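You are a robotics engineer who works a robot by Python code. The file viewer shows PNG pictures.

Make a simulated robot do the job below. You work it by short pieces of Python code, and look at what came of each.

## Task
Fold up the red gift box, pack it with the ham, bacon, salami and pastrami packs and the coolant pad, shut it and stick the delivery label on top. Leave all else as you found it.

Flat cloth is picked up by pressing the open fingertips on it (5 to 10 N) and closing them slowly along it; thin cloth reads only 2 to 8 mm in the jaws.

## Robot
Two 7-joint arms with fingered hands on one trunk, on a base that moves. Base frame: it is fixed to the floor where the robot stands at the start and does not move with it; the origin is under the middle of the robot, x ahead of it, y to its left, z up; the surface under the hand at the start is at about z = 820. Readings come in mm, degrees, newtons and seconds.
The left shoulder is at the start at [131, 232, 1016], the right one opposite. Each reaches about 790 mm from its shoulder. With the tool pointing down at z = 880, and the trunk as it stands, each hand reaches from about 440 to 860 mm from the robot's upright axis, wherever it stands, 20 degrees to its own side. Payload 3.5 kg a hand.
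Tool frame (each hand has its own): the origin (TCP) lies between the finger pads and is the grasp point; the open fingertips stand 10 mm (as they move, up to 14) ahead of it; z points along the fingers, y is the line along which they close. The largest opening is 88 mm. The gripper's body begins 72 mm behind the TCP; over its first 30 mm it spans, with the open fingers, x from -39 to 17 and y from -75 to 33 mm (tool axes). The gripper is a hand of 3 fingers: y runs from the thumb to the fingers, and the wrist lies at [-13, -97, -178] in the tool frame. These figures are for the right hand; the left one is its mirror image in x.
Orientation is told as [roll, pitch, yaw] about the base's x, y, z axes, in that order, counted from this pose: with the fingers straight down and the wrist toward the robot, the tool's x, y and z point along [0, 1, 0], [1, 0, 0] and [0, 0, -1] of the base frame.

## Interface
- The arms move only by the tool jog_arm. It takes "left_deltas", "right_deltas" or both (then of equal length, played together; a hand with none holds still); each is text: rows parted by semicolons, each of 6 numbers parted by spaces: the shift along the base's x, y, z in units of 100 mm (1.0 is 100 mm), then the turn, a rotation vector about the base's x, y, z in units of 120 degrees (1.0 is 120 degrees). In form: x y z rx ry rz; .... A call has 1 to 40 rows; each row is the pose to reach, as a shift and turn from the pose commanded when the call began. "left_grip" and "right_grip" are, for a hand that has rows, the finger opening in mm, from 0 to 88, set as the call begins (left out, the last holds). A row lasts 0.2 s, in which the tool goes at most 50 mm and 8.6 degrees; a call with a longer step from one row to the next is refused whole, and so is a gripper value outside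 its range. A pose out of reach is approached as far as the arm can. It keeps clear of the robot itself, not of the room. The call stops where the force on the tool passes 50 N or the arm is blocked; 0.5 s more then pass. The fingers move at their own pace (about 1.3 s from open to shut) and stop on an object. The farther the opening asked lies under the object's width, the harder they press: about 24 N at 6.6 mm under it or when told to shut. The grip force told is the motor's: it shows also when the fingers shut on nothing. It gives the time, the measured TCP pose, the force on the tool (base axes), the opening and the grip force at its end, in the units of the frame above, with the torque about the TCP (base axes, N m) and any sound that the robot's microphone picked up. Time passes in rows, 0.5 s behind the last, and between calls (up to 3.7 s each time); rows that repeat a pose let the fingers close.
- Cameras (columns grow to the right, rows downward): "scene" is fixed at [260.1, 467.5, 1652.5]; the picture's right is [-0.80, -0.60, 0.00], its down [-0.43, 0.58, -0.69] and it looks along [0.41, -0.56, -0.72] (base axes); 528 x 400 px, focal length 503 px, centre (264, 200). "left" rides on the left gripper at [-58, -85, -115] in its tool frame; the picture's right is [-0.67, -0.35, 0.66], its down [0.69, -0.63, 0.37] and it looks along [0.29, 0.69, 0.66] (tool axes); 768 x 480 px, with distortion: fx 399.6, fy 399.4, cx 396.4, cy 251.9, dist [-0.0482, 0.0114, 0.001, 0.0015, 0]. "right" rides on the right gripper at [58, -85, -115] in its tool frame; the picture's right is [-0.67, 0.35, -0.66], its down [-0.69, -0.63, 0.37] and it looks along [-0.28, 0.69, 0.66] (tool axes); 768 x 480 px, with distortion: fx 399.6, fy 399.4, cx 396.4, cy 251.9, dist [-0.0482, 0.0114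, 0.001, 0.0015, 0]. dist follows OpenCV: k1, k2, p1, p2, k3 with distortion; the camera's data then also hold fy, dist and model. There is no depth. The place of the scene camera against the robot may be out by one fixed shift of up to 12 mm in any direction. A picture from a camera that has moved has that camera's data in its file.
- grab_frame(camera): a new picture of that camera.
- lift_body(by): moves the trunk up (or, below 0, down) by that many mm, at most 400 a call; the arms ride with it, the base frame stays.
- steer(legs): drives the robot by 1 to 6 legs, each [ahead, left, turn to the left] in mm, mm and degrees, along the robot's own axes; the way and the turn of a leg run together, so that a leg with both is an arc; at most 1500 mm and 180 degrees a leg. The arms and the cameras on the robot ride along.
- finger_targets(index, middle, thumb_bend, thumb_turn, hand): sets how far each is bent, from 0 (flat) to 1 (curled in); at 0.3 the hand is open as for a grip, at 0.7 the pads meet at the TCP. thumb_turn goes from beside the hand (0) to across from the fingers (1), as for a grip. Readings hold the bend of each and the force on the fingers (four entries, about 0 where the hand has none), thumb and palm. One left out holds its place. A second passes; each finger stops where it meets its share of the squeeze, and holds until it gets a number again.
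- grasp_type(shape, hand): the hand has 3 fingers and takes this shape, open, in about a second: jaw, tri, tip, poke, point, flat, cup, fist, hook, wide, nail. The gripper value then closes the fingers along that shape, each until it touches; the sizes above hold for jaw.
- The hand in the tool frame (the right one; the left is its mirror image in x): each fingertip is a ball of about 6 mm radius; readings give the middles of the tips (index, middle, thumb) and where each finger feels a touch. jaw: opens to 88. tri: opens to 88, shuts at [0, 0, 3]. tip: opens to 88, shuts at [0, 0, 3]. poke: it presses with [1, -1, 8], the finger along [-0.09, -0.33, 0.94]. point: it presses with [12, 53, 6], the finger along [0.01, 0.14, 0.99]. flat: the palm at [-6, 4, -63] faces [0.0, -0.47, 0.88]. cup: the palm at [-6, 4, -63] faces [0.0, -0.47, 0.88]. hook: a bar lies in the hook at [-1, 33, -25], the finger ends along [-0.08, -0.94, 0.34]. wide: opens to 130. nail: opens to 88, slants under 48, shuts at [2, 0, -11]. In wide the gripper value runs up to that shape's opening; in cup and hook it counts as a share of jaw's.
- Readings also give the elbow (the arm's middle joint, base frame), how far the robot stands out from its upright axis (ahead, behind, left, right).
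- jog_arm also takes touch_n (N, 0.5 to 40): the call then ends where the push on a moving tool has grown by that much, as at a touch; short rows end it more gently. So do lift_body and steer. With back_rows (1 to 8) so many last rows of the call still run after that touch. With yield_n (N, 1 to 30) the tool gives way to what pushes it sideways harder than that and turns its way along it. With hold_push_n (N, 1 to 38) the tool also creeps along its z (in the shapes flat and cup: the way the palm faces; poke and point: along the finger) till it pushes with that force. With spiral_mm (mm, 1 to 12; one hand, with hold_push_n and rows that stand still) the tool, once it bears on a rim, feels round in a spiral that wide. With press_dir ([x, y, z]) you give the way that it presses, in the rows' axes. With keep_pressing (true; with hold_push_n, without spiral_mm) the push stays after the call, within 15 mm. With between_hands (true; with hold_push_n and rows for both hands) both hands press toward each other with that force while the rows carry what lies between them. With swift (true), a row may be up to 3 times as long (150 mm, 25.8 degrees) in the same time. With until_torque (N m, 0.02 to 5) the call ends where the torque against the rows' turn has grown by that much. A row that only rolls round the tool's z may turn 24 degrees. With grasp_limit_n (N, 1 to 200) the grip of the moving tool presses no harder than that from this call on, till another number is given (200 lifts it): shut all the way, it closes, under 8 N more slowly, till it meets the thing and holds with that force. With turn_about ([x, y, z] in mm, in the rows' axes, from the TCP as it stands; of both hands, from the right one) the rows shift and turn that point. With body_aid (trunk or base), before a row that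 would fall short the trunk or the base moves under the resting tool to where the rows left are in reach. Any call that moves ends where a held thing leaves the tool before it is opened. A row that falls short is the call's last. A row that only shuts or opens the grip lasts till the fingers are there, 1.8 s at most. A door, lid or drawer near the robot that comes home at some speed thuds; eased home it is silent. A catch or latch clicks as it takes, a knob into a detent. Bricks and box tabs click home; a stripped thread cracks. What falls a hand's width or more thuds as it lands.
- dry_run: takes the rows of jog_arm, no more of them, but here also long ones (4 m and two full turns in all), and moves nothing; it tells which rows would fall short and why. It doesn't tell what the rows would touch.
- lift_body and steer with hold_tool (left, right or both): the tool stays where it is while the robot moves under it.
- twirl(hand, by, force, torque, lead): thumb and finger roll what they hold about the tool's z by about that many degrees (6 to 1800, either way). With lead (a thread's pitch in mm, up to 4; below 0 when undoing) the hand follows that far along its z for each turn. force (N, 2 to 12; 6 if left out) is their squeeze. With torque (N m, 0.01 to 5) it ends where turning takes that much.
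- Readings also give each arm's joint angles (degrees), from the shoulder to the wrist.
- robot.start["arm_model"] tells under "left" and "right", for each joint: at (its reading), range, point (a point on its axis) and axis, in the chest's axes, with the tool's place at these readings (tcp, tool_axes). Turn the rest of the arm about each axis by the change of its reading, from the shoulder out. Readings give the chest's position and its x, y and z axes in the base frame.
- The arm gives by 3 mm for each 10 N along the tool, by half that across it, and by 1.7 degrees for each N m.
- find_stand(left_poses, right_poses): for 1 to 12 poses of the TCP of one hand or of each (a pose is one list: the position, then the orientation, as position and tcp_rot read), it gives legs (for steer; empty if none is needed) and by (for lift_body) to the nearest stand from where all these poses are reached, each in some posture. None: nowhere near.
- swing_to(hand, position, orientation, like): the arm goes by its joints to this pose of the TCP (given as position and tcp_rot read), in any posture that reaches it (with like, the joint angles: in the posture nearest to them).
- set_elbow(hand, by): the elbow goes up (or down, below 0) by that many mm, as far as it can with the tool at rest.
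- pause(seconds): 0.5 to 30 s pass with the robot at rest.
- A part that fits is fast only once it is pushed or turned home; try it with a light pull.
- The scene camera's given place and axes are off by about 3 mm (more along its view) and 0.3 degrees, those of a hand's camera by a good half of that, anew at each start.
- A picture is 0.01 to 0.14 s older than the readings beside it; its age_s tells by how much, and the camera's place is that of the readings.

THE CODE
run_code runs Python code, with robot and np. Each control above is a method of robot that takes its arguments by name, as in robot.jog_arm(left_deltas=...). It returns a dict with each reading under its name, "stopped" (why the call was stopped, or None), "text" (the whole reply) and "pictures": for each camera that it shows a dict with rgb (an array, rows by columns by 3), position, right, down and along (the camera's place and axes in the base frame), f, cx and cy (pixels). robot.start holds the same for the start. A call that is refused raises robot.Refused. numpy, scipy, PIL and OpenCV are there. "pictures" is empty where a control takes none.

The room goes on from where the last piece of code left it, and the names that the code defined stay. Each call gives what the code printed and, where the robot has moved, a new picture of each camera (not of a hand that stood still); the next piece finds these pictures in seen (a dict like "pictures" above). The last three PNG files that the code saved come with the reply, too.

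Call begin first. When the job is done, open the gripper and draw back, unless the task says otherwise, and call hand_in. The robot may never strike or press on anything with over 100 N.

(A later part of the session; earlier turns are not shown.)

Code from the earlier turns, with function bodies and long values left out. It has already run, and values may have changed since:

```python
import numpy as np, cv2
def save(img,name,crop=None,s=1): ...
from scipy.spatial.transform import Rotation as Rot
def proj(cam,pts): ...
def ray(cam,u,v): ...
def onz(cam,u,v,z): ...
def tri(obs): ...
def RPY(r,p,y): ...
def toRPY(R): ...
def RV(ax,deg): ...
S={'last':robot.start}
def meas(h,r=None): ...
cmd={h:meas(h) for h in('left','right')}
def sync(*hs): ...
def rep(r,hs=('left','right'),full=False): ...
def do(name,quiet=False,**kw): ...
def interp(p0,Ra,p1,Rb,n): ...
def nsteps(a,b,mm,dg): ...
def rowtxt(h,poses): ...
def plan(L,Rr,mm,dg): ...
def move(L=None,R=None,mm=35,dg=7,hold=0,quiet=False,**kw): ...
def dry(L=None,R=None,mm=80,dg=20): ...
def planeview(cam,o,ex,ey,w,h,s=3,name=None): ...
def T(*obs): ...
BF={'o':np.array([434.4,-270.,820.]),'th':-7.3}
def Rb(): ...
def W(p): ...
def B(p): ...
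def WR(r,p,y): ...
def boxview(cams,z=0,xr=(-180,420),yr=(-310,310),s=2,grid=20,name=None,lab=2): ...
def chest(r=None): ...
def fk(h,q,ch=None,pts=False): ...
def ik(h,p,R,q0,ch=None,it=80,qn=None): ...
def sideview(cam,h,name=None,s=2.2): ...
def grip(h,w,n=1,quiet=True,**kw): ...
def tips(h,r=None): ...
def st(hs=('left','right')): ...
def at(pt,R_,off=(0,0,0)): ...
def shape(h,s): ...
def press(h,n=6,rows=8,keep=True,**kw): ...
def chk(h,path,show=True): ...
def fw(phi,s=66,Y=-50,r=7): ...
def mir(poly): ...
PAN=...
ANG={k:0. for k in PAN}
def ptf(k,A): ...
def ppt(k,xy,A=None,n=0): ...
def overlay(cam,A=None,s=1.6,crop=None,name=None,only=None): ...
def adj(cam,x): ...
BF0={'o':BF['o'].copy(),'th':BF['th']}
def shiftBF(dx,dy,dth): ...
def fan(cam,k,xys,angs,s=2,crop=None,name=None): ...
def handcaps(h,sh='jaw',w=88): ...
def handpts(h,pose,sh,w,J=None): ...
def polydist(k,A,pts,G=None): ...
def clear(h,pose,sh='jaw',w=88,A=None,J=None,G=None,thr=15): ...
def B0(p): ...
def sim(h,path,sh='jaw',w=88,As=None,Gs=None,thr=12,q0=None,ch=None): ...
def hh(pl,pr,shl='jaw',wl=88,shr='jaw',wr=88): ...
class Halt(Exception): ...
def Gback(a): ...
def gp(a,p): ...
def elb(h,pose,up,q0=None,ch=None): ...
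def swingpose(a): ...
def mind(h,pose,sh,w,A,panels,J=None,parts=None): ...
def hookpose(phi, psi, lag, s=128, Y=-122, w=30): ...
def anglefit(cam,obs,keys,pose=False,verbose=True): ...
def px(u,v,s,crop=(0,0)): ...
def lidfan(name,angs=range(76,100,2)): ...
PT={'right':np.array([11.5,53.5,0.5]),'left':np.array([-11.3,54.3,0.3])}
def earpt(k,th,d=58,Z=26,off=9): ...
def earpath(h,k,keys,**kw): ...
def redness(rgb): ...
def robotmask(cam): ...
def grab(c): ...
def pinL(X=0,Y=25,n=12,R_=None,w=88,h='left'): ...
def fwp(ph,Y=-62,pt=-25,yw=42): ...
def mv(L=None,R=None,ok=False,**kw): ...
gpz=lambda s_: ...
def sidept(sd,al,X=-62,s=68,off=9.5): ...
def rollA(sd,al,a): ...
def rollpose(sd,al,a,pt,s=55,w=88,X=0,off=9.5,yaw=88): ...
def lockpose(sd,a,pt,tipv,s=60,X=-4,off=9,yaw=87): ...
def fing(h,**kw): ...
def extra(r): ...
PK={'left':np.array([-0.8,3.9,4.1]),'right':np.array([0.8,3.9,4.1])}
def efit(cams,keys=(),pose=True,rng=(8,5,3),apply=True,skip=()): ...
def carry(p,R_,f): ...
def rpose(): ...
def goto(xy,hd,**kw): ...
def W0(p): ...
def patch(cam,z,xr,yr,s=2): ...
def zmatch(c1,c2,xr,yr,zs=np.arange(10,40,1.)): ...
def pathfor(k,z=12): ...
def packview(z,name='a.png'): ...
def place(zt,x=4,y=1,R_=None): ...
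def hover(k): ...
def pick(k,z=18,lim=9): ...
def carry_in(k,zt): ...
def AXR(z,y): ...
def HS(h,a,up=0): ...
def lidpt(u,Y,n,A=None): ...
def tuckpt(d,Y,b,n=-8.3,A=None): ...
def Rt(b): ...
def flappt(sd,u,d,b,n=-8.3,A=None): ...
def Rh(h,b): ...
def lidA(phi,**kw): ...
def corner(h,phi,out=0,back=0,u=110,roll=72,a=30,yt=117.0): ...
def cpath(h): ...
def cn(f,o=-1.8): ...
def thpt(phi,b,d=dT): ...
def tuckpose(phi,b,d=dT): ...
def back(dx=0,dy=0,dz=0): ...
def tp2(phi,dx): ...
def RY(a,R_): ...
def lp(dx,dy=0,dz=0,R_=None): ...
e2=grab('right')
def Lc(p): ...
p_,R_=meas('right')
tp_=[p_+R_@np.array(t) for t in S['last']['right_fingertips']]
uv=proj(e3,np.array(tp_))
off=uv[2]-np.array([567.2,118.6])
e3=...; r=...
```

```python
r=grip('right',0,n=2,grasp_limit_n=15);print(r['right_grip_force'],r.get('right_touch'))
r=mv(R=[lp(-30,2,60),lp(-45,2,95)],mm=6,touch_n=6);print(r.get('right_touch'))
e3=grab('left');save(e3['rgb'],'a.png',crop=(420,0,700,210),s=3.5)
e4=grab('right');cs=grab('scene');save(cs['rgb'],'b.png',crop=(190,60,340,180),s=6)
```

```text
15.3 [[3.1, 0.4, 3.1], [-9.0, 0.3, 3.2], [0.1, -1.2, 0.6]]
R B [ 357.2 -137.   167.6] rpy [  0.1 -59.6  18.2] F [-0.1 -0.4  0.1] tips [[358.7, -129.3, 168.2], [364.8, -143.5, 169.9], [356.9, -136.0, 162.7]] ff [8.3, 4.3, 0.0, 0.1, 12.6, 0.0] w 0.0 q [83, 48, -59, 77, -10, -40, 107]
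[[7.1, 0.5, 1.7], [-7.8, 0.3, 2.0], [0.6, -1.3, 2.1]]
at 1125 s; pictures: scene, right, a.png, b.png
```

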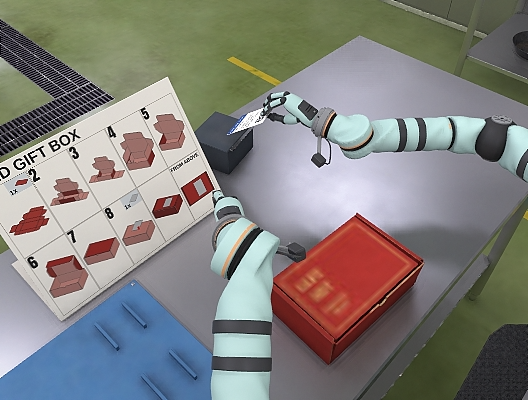

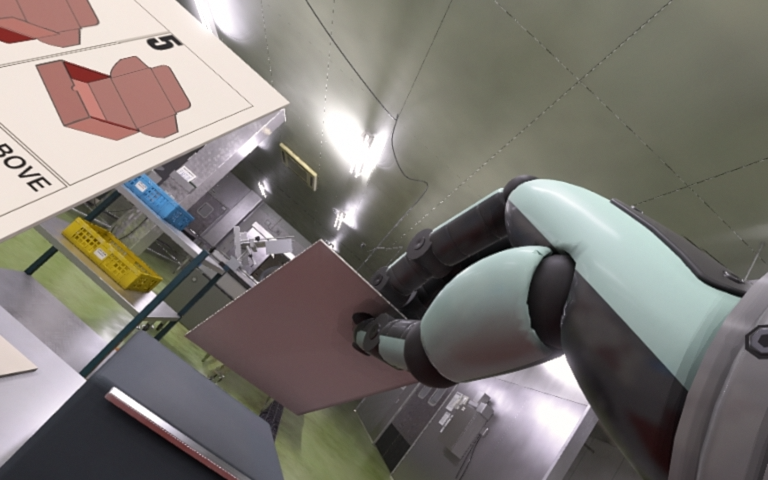

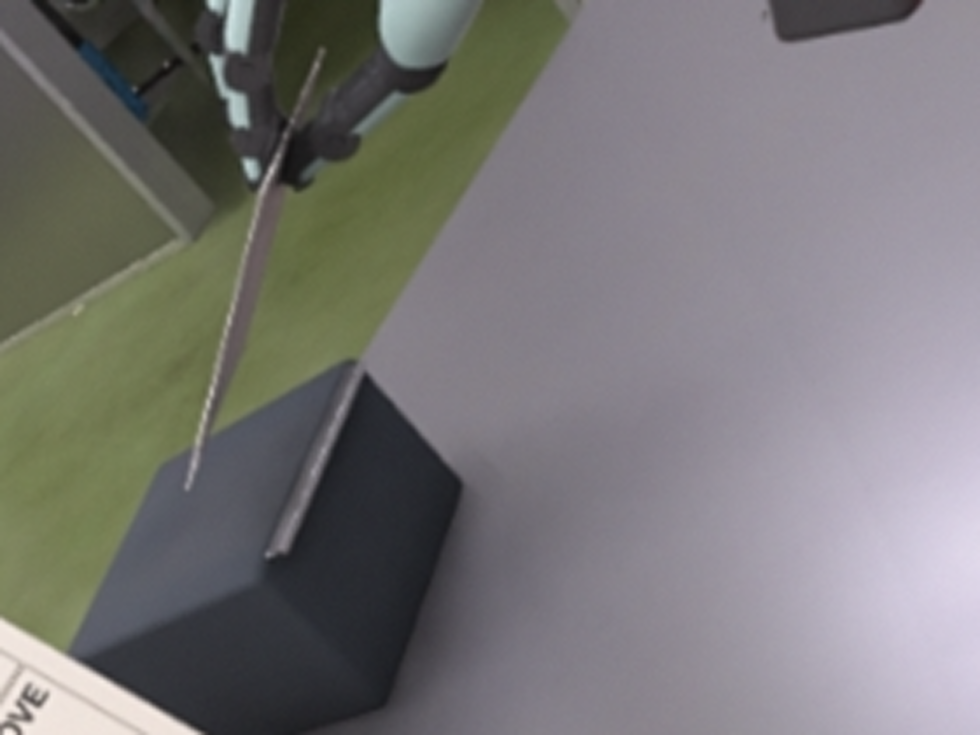

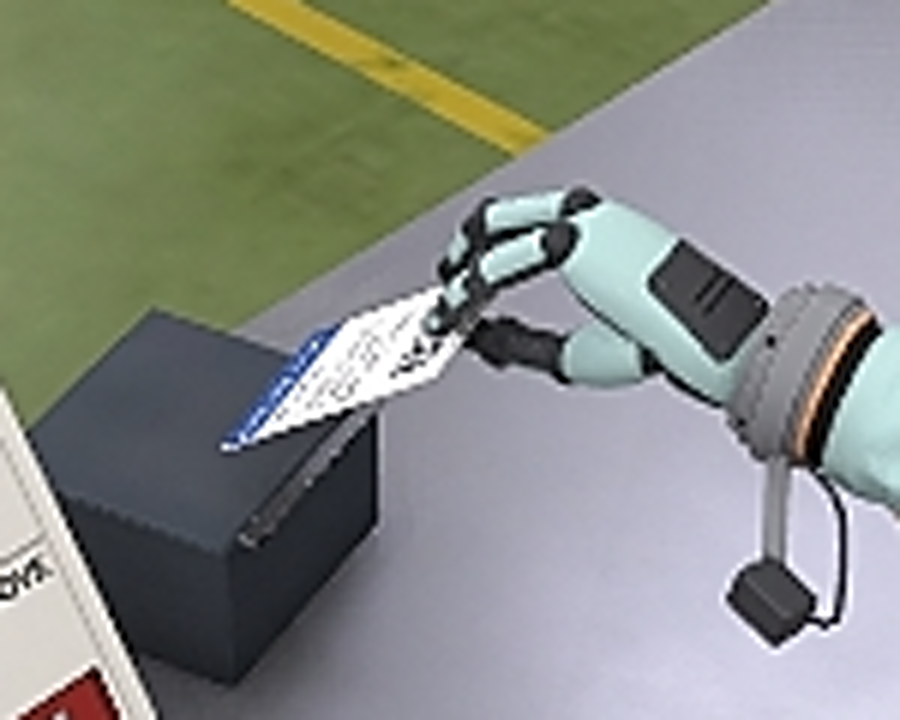

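```python
import inspect
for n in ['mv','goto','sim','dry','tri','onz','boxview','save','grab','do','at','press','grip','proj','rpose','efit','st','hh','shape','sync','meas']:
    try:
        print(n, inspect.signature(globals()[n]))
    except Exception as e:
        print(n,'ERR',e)
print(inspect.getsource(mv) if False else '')
st()
cs={c:grab(c) for c in ['scene','left','right']}
for c in cs:
    from PIL import Image
    Image.fromarray(cs[c]['rgb']).save(f'now_{c}.png')
print(BF,BF0)
```

```text
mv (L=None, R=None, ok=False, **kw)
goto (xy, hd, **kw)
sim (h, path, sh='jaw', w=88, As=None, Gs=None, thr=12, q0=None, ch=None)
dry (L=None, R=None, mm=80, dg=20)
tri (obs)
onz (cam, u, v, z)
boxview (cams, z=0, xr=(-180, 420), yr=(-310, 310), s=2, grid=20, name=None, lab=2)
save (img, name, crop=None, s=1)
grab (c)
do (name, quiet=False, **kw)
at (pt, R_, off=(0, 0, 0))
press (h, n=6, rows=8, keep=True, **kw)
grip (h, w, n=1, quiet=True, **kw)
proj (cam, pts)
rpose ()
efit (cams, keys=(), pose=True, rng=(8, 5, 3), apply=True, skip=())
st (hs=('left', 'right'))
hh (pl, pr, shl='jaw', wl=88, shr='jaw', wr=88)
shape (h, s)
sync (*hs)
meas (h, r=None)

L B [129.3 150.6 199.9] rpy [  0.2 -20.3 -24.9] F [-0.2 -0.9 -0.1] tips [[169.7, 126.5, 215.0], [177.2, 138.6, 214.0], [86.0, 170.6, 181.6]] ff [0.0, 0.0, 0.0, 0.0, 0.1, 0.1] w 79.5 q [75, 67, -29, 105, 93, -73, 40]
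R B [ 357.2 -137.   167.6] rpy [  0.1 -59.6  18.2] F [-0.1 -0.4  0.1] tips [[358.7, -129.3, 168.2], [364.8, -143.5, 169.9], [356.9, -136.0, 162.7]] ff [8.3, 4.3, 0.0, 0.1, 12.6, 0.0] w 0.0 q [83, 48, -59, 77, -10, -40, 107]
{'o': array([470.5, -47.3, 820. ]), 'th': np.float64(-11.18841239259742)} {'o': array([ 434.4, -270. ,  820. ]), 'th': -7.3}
at 1128 s; pictures: now_scene.png, now_left.png, now_right.png
```

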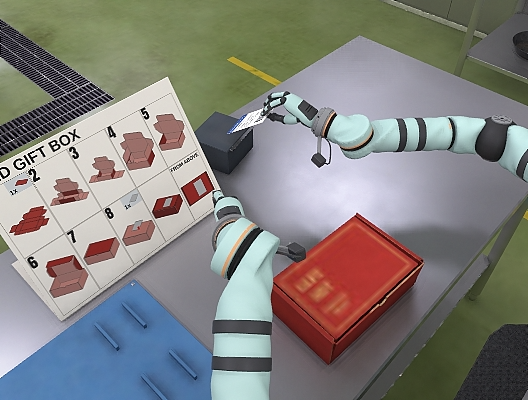

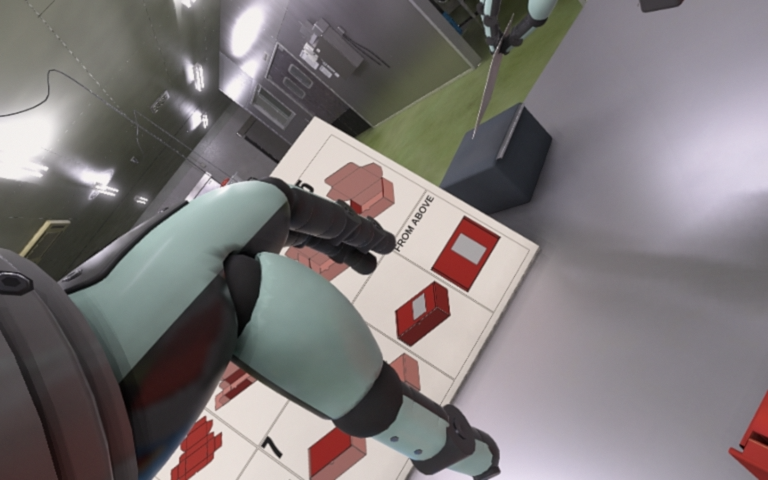

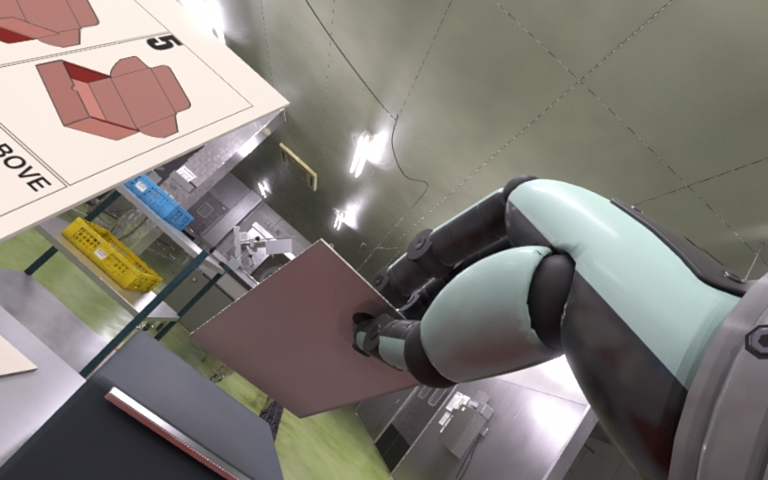

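```python
sync('left','right')
print(rpose())
print(cmd['right'][0] if isinstance(cmd['right'],(tuple,list)) else cmd['right'])
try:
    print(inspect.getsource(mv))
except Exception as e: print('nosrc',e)
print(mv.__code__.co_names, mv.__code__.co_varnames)
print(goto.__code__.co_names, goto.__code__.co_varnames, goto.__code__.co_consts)
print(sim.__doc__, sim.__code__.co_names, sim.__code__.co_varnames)
print({k:(np.round(v,1).tolist() if hasattr(v,'shape') else v) for k,v in PAN.items()} if isinstance(PAN,dict) else PAN)
```

```text
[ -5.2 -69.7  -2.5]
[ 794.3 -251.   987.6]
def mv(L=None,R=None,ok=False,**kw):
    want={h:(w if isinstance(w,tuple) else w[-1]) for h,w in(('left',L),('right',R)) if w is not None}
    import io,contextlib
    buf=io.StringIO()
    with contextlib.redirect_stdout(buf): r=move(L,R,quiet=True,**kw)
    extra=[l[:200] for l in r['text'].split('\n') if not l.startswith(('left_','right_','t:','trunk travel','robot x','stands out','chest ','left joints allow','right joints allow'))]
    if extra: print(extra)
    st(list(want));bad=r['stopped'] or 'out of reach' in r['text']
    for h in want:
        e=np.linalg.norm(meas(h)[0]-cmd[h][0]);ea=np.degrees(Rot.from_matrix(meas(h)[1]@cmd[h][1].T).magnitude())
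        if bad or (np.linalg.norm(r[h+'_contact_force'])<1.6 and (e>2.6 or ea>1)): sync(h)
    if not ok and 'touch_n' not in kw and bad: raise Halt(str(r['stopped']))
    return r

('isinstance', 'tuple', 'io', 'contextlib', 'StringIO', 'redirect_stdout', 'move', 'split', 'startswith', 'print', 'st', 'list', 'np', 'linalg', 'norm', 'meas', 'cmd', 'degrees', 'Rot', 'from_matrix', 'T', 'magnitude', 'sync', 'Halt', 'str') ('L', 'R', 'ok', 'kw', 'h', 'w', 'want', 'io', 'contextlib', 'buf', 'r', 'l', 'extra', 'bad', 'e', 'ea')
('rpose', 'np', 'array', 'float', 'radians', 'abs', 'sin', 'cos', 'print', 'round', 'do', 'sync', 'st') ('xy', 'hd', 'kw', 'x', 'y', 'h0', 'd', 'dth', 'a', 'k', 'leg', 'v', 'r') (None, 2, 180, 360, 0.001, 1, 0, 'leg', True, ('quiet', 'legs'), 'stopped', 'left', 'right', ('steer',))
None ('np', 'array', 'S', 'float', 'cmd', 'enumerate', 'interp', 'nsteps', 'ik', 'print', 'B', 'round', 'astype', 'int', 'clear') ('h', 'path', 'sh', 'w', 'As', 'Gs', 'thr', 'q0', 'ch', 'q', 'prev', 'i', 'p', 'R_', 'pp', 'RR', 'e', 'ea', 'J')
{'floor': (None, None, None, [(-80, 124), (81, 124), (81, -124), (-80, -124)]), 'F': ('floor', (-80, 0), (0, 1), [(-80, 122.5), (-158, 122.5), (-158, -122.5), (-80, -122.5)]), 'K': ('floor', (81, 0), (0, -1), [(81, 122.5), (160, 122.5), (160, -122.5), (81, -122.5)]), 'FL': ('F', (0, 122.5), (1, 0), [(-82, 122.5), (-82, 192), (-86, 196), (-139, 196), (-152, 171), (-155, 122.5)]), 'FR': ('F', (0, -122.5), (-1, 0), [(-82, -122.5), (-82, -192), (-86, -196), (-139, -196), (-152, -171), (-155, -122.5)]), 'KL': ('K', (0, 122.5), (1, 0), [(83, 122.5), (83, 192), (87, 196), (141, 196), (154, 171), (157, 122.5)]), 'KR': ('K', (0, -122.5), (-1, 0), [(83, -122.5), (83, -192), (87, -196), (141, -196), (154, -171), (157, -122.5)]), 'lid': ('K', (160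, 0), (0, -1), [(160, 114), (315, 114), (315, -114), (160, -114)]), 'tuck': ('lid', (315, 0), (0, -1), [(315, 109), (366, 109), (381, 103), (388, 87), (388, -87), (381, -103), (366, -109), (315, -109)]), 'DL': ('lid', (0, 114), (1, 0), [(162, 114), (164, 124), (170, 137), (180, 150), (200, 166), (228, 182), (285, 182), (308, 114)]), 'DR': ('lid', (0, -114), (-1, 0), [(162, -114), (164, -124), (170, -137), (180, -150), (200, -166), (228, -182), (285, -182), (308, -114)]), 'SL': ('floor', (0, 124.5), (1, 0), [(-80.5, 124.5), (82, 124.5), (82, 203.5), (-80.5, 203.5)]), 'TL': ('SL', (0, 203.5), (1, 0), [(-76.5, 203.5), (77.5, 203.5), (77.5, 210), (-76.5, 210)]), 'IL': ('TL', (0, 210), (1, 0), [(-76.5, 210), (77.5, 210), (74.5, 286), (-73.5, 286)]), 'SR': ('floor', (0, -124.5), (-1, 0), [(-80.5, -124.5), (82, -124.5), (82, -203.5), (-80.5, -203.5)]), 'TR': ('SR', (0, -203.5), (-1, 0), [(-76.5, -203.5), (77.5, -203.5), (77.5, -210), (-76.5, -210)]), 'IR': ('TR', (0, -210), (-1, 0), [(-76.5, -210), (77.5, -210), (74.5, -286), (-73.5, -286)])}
at 1128 s; pictures: none, as the robot has not moved
```

```python
r=mv(R=(W((230,-150,190)),WR(0,-60,15)),mm=25,dg=4)
```

```text
R B [ 229.2 -150.   189.6] rpy [ -0.8 -60.2  15.6] F [-0.9 -0.5 -0.6] tips [[231.1, -142.3, 190.2], [235.3, -157.6, 192.4], [229.0, -148.9, 184.7]] ff [8.6, 4.7, 0.1, 0.1, 13.5, 0.2] w 0.0 q [74, 59, -53, 114, 6, -72, 106]
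at 1132 s; pictures: scene, right
```

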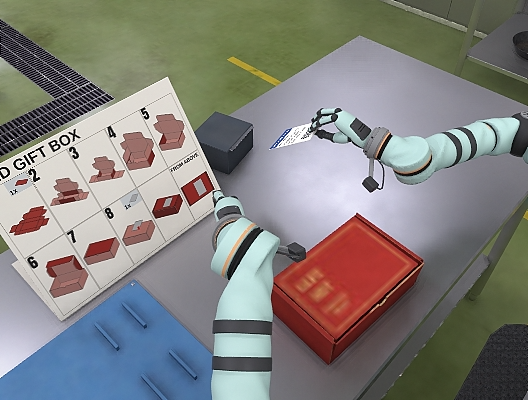

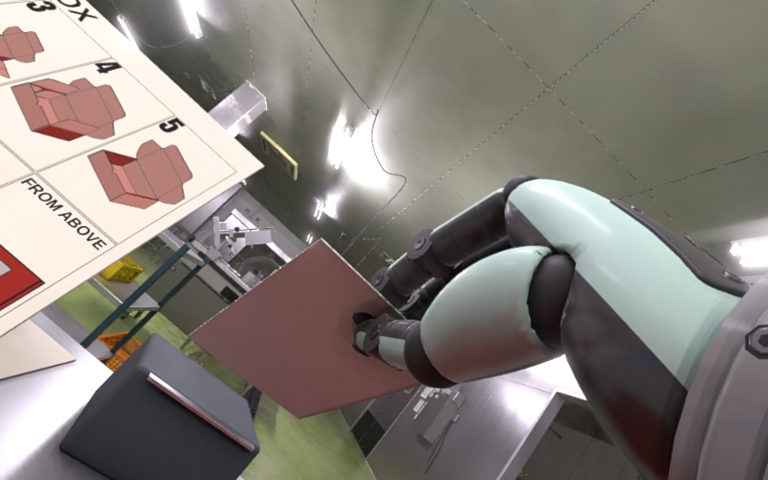

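```python
cR=grab('right');cS=grab('scene');cL=grab('left')
save(cR['rgb'],'a.png',crop=(170,220,450,440),s=4)
save(cS['rgb'],'b.png',crop=(255,100,355,170),s=10)
save(cL['rgb'],'c.png')
```

```text
at 1134 s; pictures: a.png, b.png, c.png
```

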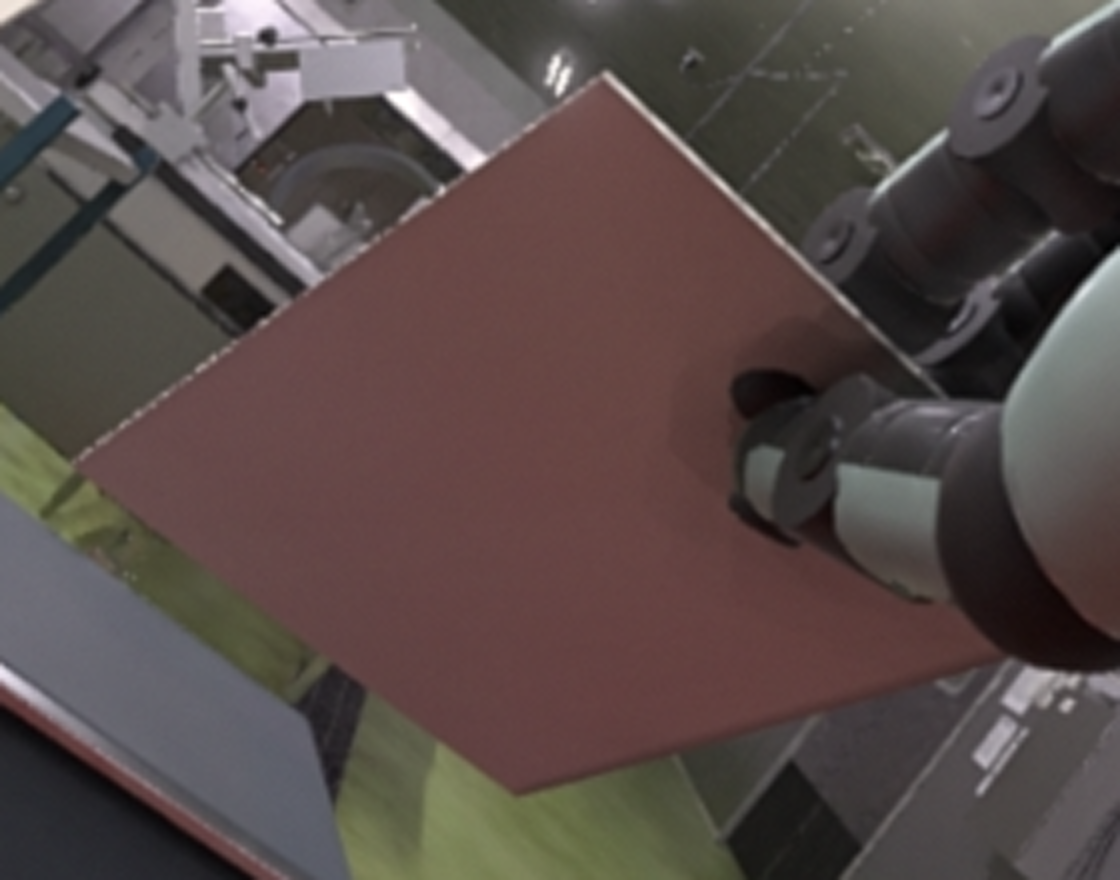

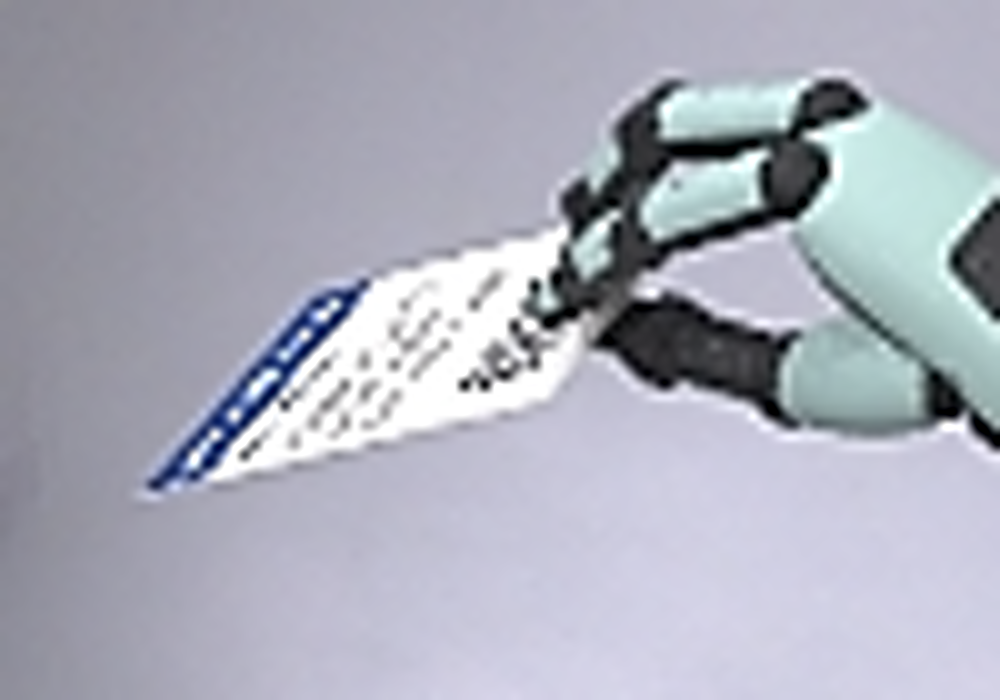

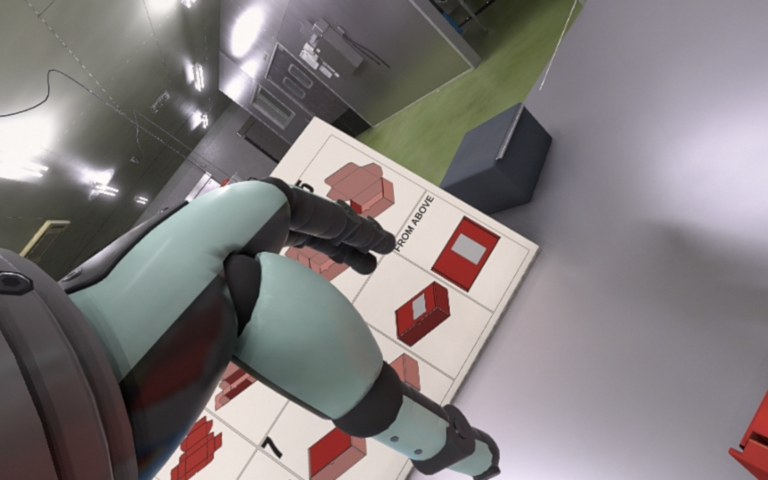

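```python
from scipy.optimize import least_squares
pT,RT=meas('right')
# label frame: x along length (far +), y left, z up(print)
def lab_corners(x,L=118,Wd=76):
    Rl=Rot.from_rotvec(np.radians(x[3:6])).as_matrix()
    c=np.array([[-L/2,Wd/2,0],[L/2,Wd/2,0],[L/2,-Wd/2,0],[-L/2,-Wd/2,0]])  # NL,FL,FR,NR
    return x[:3]+c@Rl.T,Rl
def c2u(u,v,crop,s): return (crop[0]+(u+.5)/s-.5,crop[1]+(v+.5)/s-.5)
oR=[c2u(604,74,(170,220),4),c2u(74,464,(170,220),4),c2u(518,794,(170,220),4)]
eR=c2u(1000,658,(170,220),4); eN=c2u(940,392,(170,220),4)
oS={0:c2u(548,400,(255,100),10),1:c2u(133,497,(255,100),10),2:c2u(320,287,(255,100),10)}
def lined(a,b,p):
    d=(b-a)/np.linalg.norm(b-a);q=np.array(p)-a;return d[0]*q[1]-d[1]*q[0]
def res(x):
    C,Rl=lab_corners(x,x[6],x[7]);u=proj(cR,C);us=proj(cS,C+x[8:11])
    r=[*(u[0]-oR[0]),*(u[1]-oR[1]),*(u[2]-oR[2]),lined(u[2],u[3],eR),lined(u[0],u[3],eN)]
    for k in oS: r+=list(us[k]-oS[k])
    r+=[(x[6]-118)/2,(x[7]-76)/1.5,*(x[8:11]/4)]
    r.append(((pT+RT@np.array([0,0,2])-x[:3])@Rl[:,2])/2)
    return r
x0=np.r_[pT+RT@np.array([0,0,44]),Rot.from_euler('xyz',[0,30,5],degrees=True).as_rotvec()*57.3,118,76,0,0,0]
s_=least_squares(res,x0);x=s_.x;print(np.round(x,1),np.round(s_.fun,1))
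C,Rl=lab_corners(x,x[6],x[7])
print('tool corners',np.round((C-pT)@RT,1));print('box',np.round([B(c) for c in C],1))
print('label euler in box',Rot.from_matrix(Rb().T@Rl).as_euler('xyz',degrees=True))
LabT=(RT.T@(x[:3]-pT),RT.T@Rl);print(LabT)
```

```text
[ 705.3 -235.4  984.8   -2.7   34.4    5.   117.2   76.4    1.9    0.7    0.8] [-0.2 -0.1  0.1  0.3 -0.1 -0.2 -0.3  0.1  0.5  0.1  0.5 -0.6 -0.8  0.7 -0.4  0.3  0.5  0.2  0.2 -0.8]
tool corners [[ 38.3   1.8 -12.8]
 [ 40.5  -7.8 104. ]
 [-35.9  -5.8 105.5]
 [-38.1   3.8 -11.2]]
box [[ 209.5 -115.5  197.3]
 [ 302.3  -89.1  130.9]
 [ 324.2 -162.3  132.4]
 [ 231.4 -188.8  198.7]]
label euler in box [-1.3 34.5 15.9]
(array([ 1.2, -2. , 46.4]), array([[ 0. ,  1. ,  0. ],
       [-0.1, -0. ,  1. ],
       [ 1. , -0. ,  0.1]]))
at 1134 s; pictures: none, as the robot has not moved
```

```python
r=do('lift_body',quiet=True,by=70);sync('left','right');st()
goto(W((-650,80,0))[:2],-11.2)
print(rpose(),B(np.r_[rpose()[:2],820]))
print(S['last']['text'][:1500])
```

```text
L B [130.4 152.5 269.1] rpy [ -0.1 -20.1 -24.8] F [0.2 0.5 0.1] tips [[170.8, 128.4, 284.1], [178.3, 140.4, 283.0], [86.9, 172.4, 251.0]] ff [0.0, 0.1, 0.1, 0.0, 0.0, 0.0] w 79.5 q [74, 64, -37, 97, 93, -67, 34]
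R B [ 230.7 -149.   259.6] rpy [ -0.2 -60.2  14.9] F [-0.7 -0.9 -0.1] tips [[232.7, -141.3, 260.3], [236.9, -156.7, 262.4], [230.5, -147.9, 254.7]] ff [8.6, 4.6, 0.0, 0.0, 13.3, 0.1] w 0.0 q [49, 24, -16, 104, 1, -54, 54]
leg [-172.5  208.1   -8.7]
None [-152.7  158.9  -11.1]
L B [-22.4 258.  270.9] rpy [  0.1 -20.2 -33.6] F [-0.7 -0.1  0.4] tips [[13.8, 228.1, 286.0], [23.1, 238.8, 284.9], [-62.3, 284.3, 252.7]] ff [0.0, 0.1, 0.0, 0.0, 0.1, 0.0] w 79.5 q [74, 64, -37, 97, 93, -67, 34]
R B [ 31.3 -53.2 260.5] rpy [ -0.3 -60.4   6.3] F [-0.5 -0.1 -0.1] tips [[34.4, -46.0, 261.2], [36.3, -61.8, 263.3], [31.3, -52.2, 255.6]] ff [8.5, 4.7, 0.0, 0.0, 13.3, 0.1] w 0.0 q [49, 24, -16, 104, 1, -54, 54]
[-152.7  158.9  -11.1] [-651.4   81.3    0. ]
t: 1140.0
left_position: [498.6, 210.2, 1090.9]
left_tcp_rot: [0.1, -20.2, -44.8]
left_contact_force: [-0.7, 0.0, 0.4]
left_wrist_torque: [0.02, 0.01, 0.01]
left_width: 79.5
left_grip_force: 0.0
left_shape: jaw
left_bend: [0.31, 0.3, 0.36, 0.97]
left_finger forces: [0.0, 0.1, 0.0, 0.0, 0.1, 0.0]
left_fingertips: [[-4.9, 49.1, 2.0], [9.2, 50.4, 3.6], [-0.2, -51.1, 0.6]]
left_joint angles: [74.3, 63.8, -37.0, 97.4, 92.7, -67.0, 33.6]
left_elbow: [232.2, 537.5, 1115.9]
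right_position: [490.9, -105.6, 1080.5]
right_tcp_rot: [-0.3, -60.4, -4.9]
right_contact_force: [-0.5, 0.0, -0.1]
right_wrist_torque: [0.01, -0.01, 0.0]
right_width: 0.0
right_grip_force: 15.2
right_shape: jaw
right_bend: [0.71, 0.71, 0.72, 1.0]
right_finger forces: [8.5, 4.7, 0.0, 0.0, 13.3, 0.1]
right_fingertips: [[6.9, 2.5, 3.0], [-9.0, 4.4, 2.1], [1.1, -4.2, 2.5]]
right_touch: [[7.9, -0.3, 1.7], [-9.9, -0.2, 1.7], [1.6, -0.7, 2.7]]
right_joint angles: [49.1, 23.9, -15.9, 104.4, 1.0, -53.8, 54.4]
right_elbow: [73.4, -210.8, 921.1]
trunk travel left (down, up): [-201.0, 254.0]
robot x, y, heading: [-152.7, 158.9, -11.1]
stands out: [693.0, 252.0, 521.0, 384.0]
chest position: [-122.9, 154.8, 1123.1]
chest axes: [[0.9659, -0.1924, -0.1735], [0.1953, 0.9807, -0.0004], [0.1703, -0.0335, 0.9848]]
at 1140 s; pictures: scene, right, left
```

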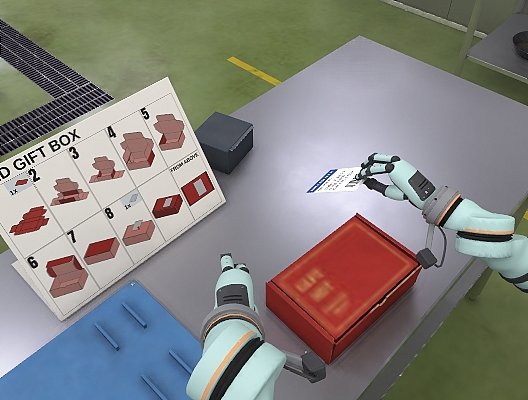

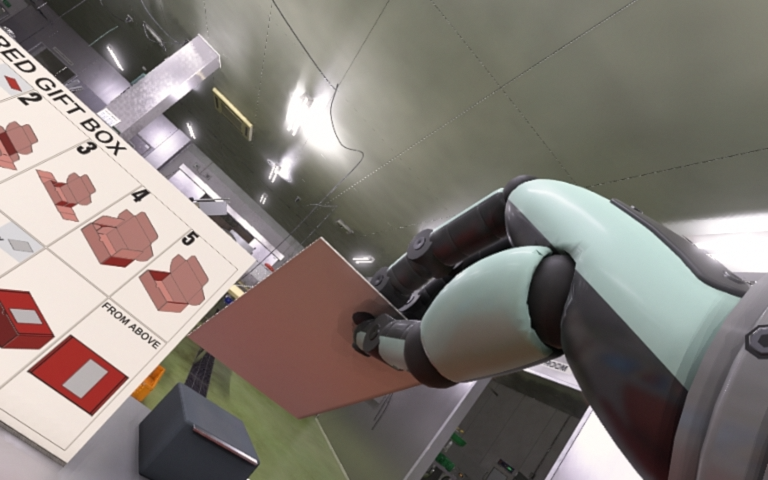

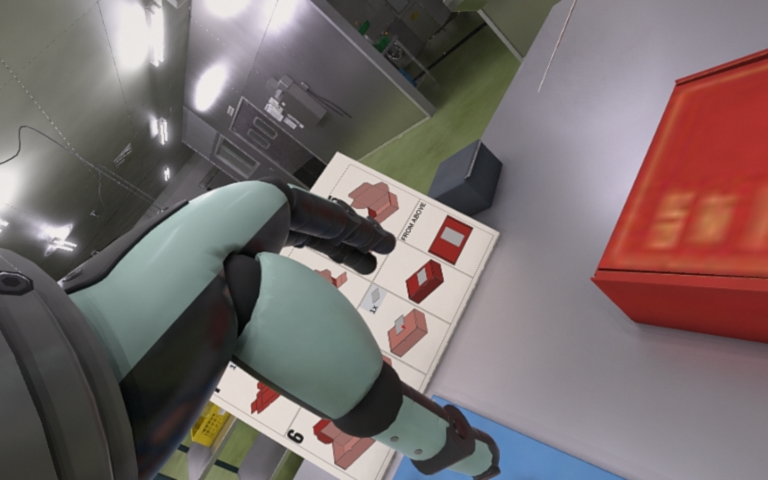

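```python
print(ANG)
RL=WR(0,-60,-0.5)
def labpose(ang,edge=(59,-20,81.5),R_=RL,Ld=105):
    a=np.radians(ang)
    return (W((edge[0]-Ld*np.cos(a),edge[1]-1,edge[2]+Ld*np.sin(a))),R_)
sim('right',[labpose(34,(59,-20,130)),labpose(34),labpose(20),labpose(8),(W((-80,-21,96)),RL),(W((-120,-21,110)),RL)],w=0,thr=40)
dry(R=[labpose(34,(59,-20,130)),labpose(34),labpose(20),labpose(8),(W((-120,-21,100)),RL)])
```

```text
{'floor': 0.0, 'F': 87.5, 'K': 90.5, 'FL': 90, 'FR': 90, 'KL': 90, 'KR': 90, 'lid': 90.0, 'tuck': 88, 'DL': 90, 'DR': 90, 'SL': 90, 'TL': 82, 'IL': 98, 'SR': 90, 'TR': 82, 'IR': 98}
[-28. -21. 189.] [ 36  12 -21 111 -22 -57  61]  
[-28. -21. 140.] [ 31  11 -23 107 -32 -50  67]  
[-40. -21. 117.] [ 28  11 -24 106 -38 -48  70]  thumb-lid:21 thumb-F:27 thumb-tuck:28 index-lid:33 middle-lid:33
[-45. -21.  96.] [ 25  10 -25 105 -43 -45  73]  thumb-lid:0 thumb-tuck:6 thumb-F:7 index-lid:12 middle-lid:12 index-tuck:34 middle-tuck:34
[-80. -21.  96.] [ 20  10 -27 112 -43 -47  72]  thumb-F:3 thumb-lid:4 thumb-tuck:4 index-lid:12 middle-lid:12 index-tuck:13 middle-tuck:13 index-F:15 middle-F:15
[-120.  -21.  110.] [ 15  11 -29 121 -41 -51  68]  thumb-F:36 index-F:38 middle-F:38
every row is in reach
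right fingertips at the last pose, as now bent (base frame): [[354.0, -39.0, 921.0], [350.0, -56.0, 922.0], [349.0, -44.0, 915.0]]
at 1142 s; pictures: scene
```

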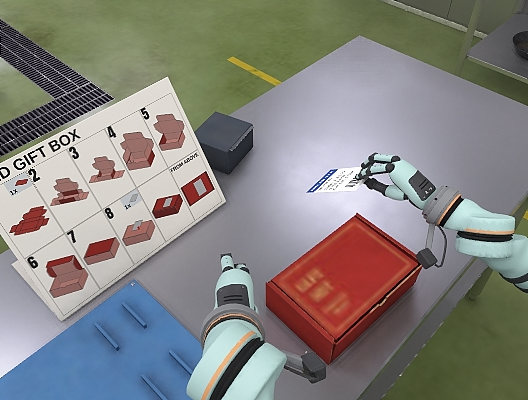

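```python
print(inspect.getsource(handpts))
print(PK,PT)
for RLh in [WR(0,0,-70),WR(0,-15,-70),WR(0,-10,-55)]:
    print('---')
    pl=[(W((60,120,200)),RLh),(W((60,60,160)),RLh),at((50,-20,110),RLh,PK),at((50,-20,84),RLh,PK)]
    sim('left',pl,sh='poke',thr=25)
    print(hh(pl[-1],labpose(8),'poke',88,'jaw',0),hh(pl[-1],labpose(34),'poke',88,'jaw',0))
```

```text
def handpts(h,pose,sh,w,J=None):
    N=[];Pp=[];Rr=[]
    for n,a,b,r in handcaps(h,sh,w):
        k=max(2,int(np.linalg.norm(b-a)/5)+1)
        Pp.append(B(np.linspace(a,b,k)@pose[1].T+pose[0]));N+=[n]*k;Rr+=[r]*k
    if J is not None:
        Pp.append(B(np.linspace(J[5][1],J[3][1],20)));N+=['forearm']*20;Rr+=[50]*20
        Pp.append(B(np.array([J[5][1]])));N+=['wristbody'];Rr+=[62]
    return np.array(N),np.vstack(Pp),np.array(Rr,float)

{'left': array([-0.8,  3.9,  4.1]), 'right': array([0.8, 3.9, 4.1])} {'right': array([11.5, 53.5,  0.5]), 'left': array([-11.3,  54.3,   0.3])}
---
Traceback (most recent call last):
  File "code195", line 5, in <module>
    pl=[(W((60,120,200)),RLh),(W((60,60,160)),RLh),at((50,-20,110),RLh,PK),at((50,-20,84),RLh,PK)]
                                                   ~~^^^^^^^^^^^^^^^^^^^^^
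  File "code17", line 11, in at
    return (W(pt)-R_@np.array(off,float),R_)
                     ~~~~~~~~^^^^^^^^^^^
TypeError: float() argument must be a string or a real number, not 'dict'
at 1142 s; pictures: none, as the robot has not moved
```

```python
PKl=PK['left']
for RLh in [WR(0,0,-70),WR(0,-15,-70),WR(0,-10,-55),WR(0,15,-70)]:
    print('---')
    pl=[(W((60,120,200)),RLh),(W((60,60,160)),RLh),at((50,-20,110),RLh,PKl),at((50,-20,88),RLh,PKl)]
    sim('left',pl,sh='poke',thr=25)
    print(hh(pl[-1],labpose(8),'poke',88,'jaw',0),hh(pl[-1],labpose(34),'poke',88,'jaw',0))
```

```text
---
[ 60. 120. 200.] [104  16 -44  10 119 -91 -31] ERR 22 1 
[ 60.  60. 160.] [102   9 -49  10 119 -82 -31] ERR 33 1 
[ 49. -16. 114.] [ 99   2 -56  10 119 -72 -31] ERR 49 1 index-lid:22
[ 49. -16.  92.] [ 94   7 -61  25 117 -67 -24] ERR 53 1 index-lid:0 thumb-lid:23
(63, 'thumb', 'index') (40, 'thumb', 'index')
---
[ 60. 120. 200.] [100  18 -35  11 122 -84 -41]  
[ 60.  60. 160.] [101   9 -36   2 122 -76 -48] ERR 13 0 
[ 49. -15. 113.] [ 98   0 -39   2 118 -65 -49] ERR 28 0 index-lid:22
[ 49. -15.  91.] [ 90   5 -43  17 114 -62 -43] ERR 31 1 index-lid:0 thumb-lid:19
(61, 'thumb', 'index') (43, 'thumb', 'index')
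---
[ 60. 120. 200.] [ 92  27 -43  41 107 -74  -9]  
[ 60.  60. 160.] [ 93  17 -45  32 102 -66 -13]  
[ 48. -16. 113.] [ 96   3 -46  15 101 -56 -21] ERR 4 0 index-lid:22
[ 48. -16.  91.] [ 98  -2 -44   4 104 -54 -30] ERR 9 0 index-lid:0 thumb-lid:21
(41, 'cam', 'palm') (22, 'cam', 'palm')
---
[ 60. 120. 200.] [ 104   15  -49   17  114 -101  -17] ERR 45 3 
[ 60.  60. 160.] [102  10 -48  17 107 -95 -15] ERR 59 3 
[ 50. -17. 115.] [100   2 -49  17  99 -87 -13] ERR 78 4 index-lid:22
[ 50. -17.  93.] [102  -4 -47   2  98 -81 -23] ERR 78 5 index-lid:0 middle-lid:21 middle-K:24
(66, 'thumb', 'index') (33, 'cam', 'palm')
at 1142 s; pictures: none, as the robot has not moved
```

```python
goto(W((-612,50,0))[:2],-11.2)
sim('right',[labpose(34,(59,-20,130)),labpose(34),labpose(20),labpose(8),(W((-80,-21,96)),RL),(W((-120,-21,110)),RL)],w=0,thr=60)
for RLh in [WR(0,-20,-70),WR(0,-25,-65),WR(0,-10,-65)]:
    print('---')
    pl=[(W((60,120,200)),RLh),(W((60,60,160)),RLh),at((50,-20,110),RLh,PKl),at((50,-20,88),RLh,PKl)]
    sim('left',pl,sh='poke',thr=25)
    print(hh(pl[-1],labpose(8),'poke',88,'jaw',0),hh(pl[-1],labpose(34),'poke',88,'jaw',0))
```

```text
leg [ 39.3 -31.4  -0.1]
None [-113.5  121.5  -11.4]
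L B [ 17.3 225.9 271.2] rpy [  0.1 -20.2 -33.6] F [-0.1 -0.7 -0.4] tips [[53.5, 196.0, 286.3], [62.8, 206.7, 285.2], [-22.6, 252.2, 253.0]] ff [0.0, 0.0, 0.0, 0.0, 0.1, 0.1] w 79.5 q [74, 64, -37, 98, 93, -67, 34]
R B [ 71.2 -85.2 260.1] rpy [ -0.2 -60.4   6.2] F [-0.2 -0.4  1.2] tips [[73.0, -80.7, 261.8], [75.4, -94.7, 262.0], [70.3, -84.2, 254.9]] ff [8.3, 4.1, 0.0, 0.0, 12.3, 0.1] w 0.1 q [49, 24, -16, 105, 1, -54, 54]
[-28. -21. 189.] [ 33   7 -27 116 -26 -63  61]  
[-28. -21. 140.] [ 28   8 -29 112 -36 -56  68]  thumb-lid:44 thumb-tuck:50 thumb-F:51 index-lid:56 middle-lid:56
[-40. -21. 117.] [ 24   9 -30 111 -41 -54  72]  thumb-lid:21 thumb-F:27 thumb-tuck:28 index-lid:33 middle-lid:33 index-tuck:52 middle-tuck:52 index-F:58 middle-F:58
[-45. -21.  96.] [ 22   9 -31 110 -46 -52  76]  thumb-lid:0 thumb-tuck:6 thumb-F:7 index-lid:12 middle-lid:12 index-tuck:34 middle-tuck:34 index-F:42 middle-F:42 palm-F:51 palm-lid:56 palm-tuck:56
[-80. -21.  96.] [ 17   9 -34 116 -48 -54  75]  thumb-F:3 thumb-lid:4 thumb-tuck:4 index-lid:12 middle-lid:12 index-tuck:13 middle-tuck:13 index-F:15 middle-F:15
[-120.  -21.  110.] [ 12   9 -37 124 -47 -57  72]  thumb-F:36 index-F:38 middle-F:38 index-lid:44 index-tuck:44 middle-lid:44 middle-tuck:44 thumb-tuck:44 thumb-lid:45
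---
[ 60. 120. 200.] [ 80  36 -36  56 122 -77 -24]  
[ 60.  60. 160.] [ 80  28 -38  54 115 -70 -26]  
[ 49. -15. 113.] [ 80  18 -42  49 108 -60 -28]  index-lid:22
[ 49. -15.  91.] [ 78  17 -41  47 108 -59 -31]  index-lid:0 thumb-lid:17
(60, 'thumb', 'index') (44, 'thumb', 'index')
---
[ 60. 120. 200.] [ 75  38 -34  64 116 -68 -21]  
[ 60.  60. 160.] [ 75  30 -37  62 109 -61 -22]  
[ 48. -15. 112.] [ 75  21 -41  58 101 -52 -23]  index-lid:22
[ 48. -15.  90.] [ 73  19 -41  56 101 -50 -26]  index-lid:0 thumb-lid:15
(55, 'thumb', 'index') (42, 'thumb', 'index')
---
[ 60. 120. 200.] [ 86  36 -42  56 116 -80 -12]  
[ 60.  60. 160.] [ 85  28 -45  52 110 -73 -13]  
[ 49. -16. 113.] [ 85  18 -48  46 103 -64 -13]  index-lid:22
[ 49. -16.  91.] [ 84  16 -48  45 102 -62 -16]  index-lid:0 thumb-lid:21
(58, 'thumb', 'index') (38, 'thumb', 'index')
at 1146 s; pictures: scene, right, left
```

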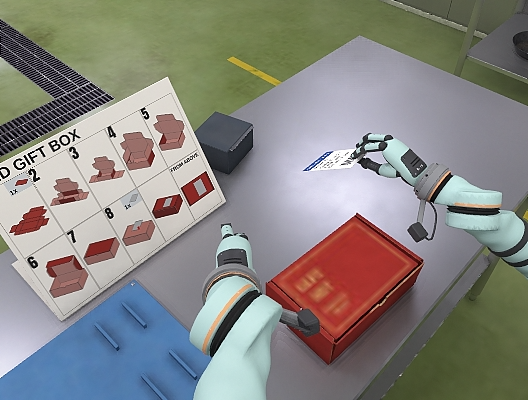

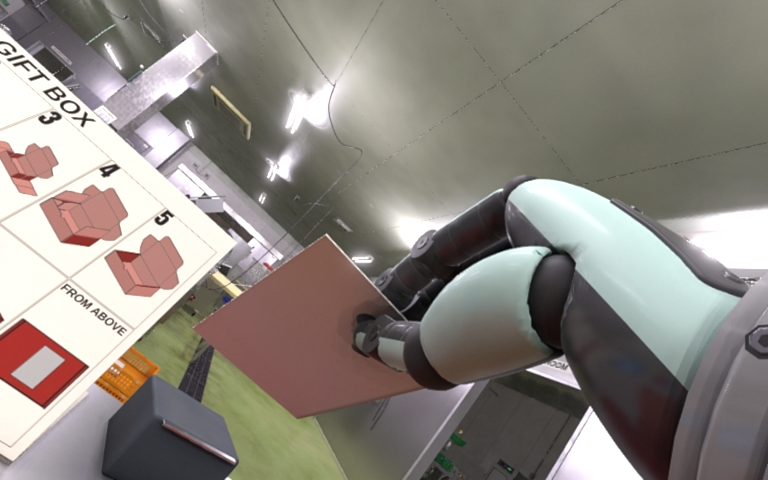

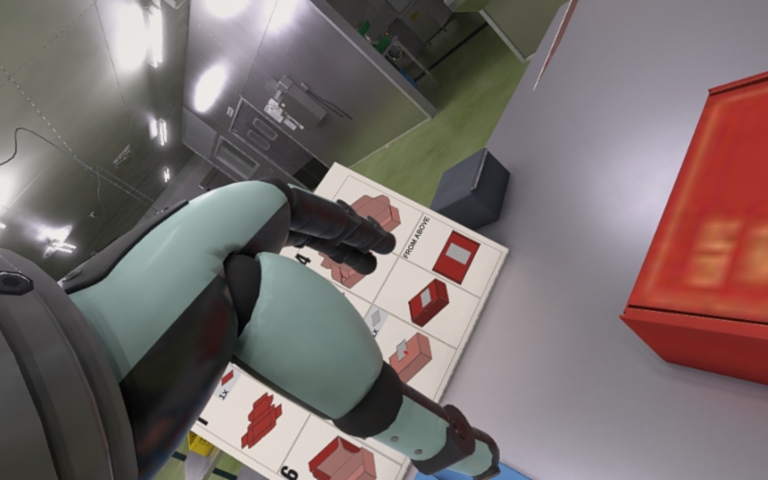

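```python
shape('left','poke')
RLh=WR(0,-15,-68)
r=mv(L=(W((50,130,190)),RLh),mm=30,dg=6)
r=mv(R=[(W((-28,-21,250)),RL),labpose(34,(59,-20,126))],mm=20,dg=3)
print(r['right_elbow'])
```

```text
L B [ 47.6 131.2 190. ] rpy [  0.  -15.2 -68.1] F [0.8 0.9 0.1] tips [[46.8, 128.8, 187.2], [50.3, 146.6, 225.9], [38.6, 139.5, 222.1]] ff [0.0, 0.0, 0.1, 0.1, 0.1, 0.1] w 0.0 q [79, 39, -37, 63, 118, -78, -16]
R B [-29.  -20.5 182.9] rpy [ -0.2 -60.2  -0.4] F [-0.  -0.8 -0.4] tips [[-24.7, -17.8, 184.0], [-24.5, -28.6, 185.3], [-29.1, -21.2, 177.2]] ff [8.5, 4.0, 0.1, 0.0, 12.4, 0.1] w 0.0 q [35, 14, -32, 117, -24, -69, 70]
[47.1, -194.1, 860.2]
at 1154 s; pictures: scene, right, left
```

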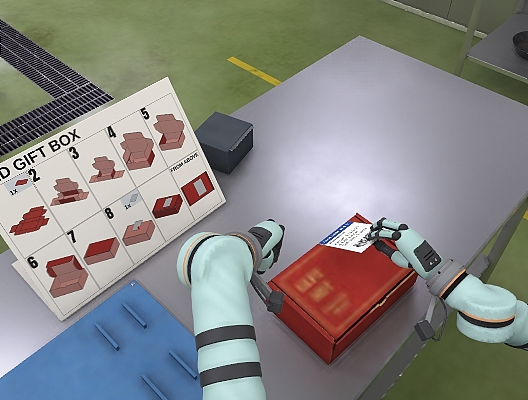

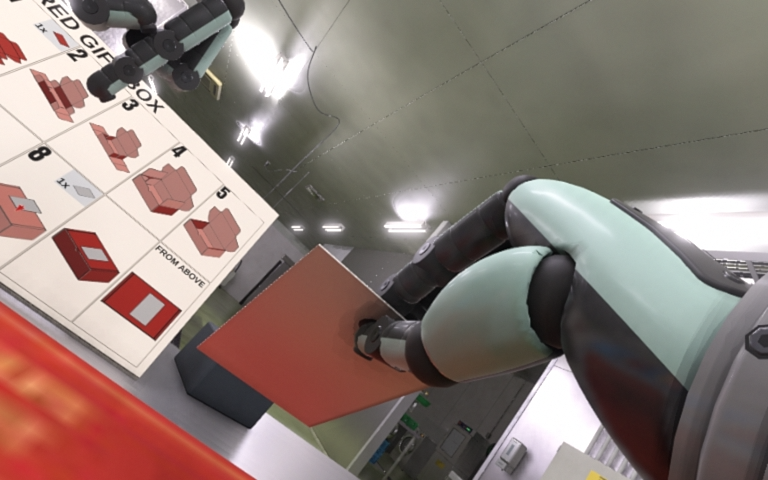

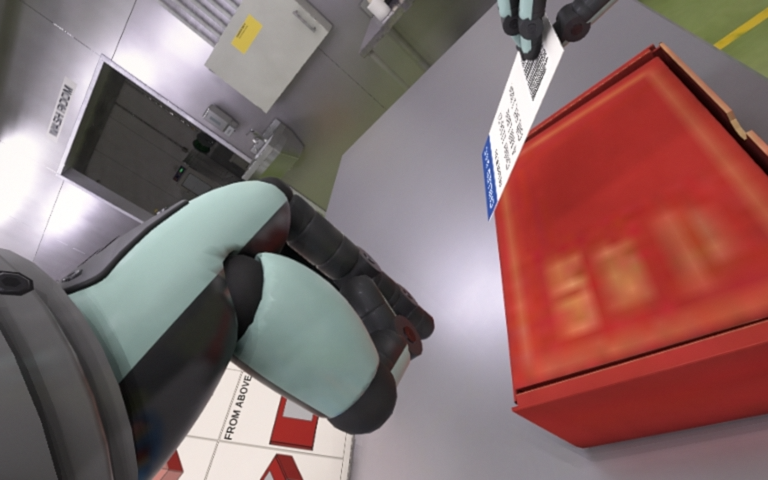

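```python
cR=seen['right'];cS=seen['scene'];cL=seen['left']
x_=efit([cL],apply=False)
x_=efit([cS],apply=False)
save(cR['rgb'],'a.png',crop=(170,220,450,440),s=4)
save(cL['rgb'],'b.png',crop=(460,0,620,230),s=4)
overlay(cL,s=1.6,name='c.png',only=['lid','SL','SR','F','K','TL','TR']);
```

```text
fit {} pose [-4.7 -5.1  0.2] rms 0.45 90
fit {} pose [-5.9 -9.4  0.3] rms 0.85 193
at 1154 s; pictures: a.png, b.png, c.png
```

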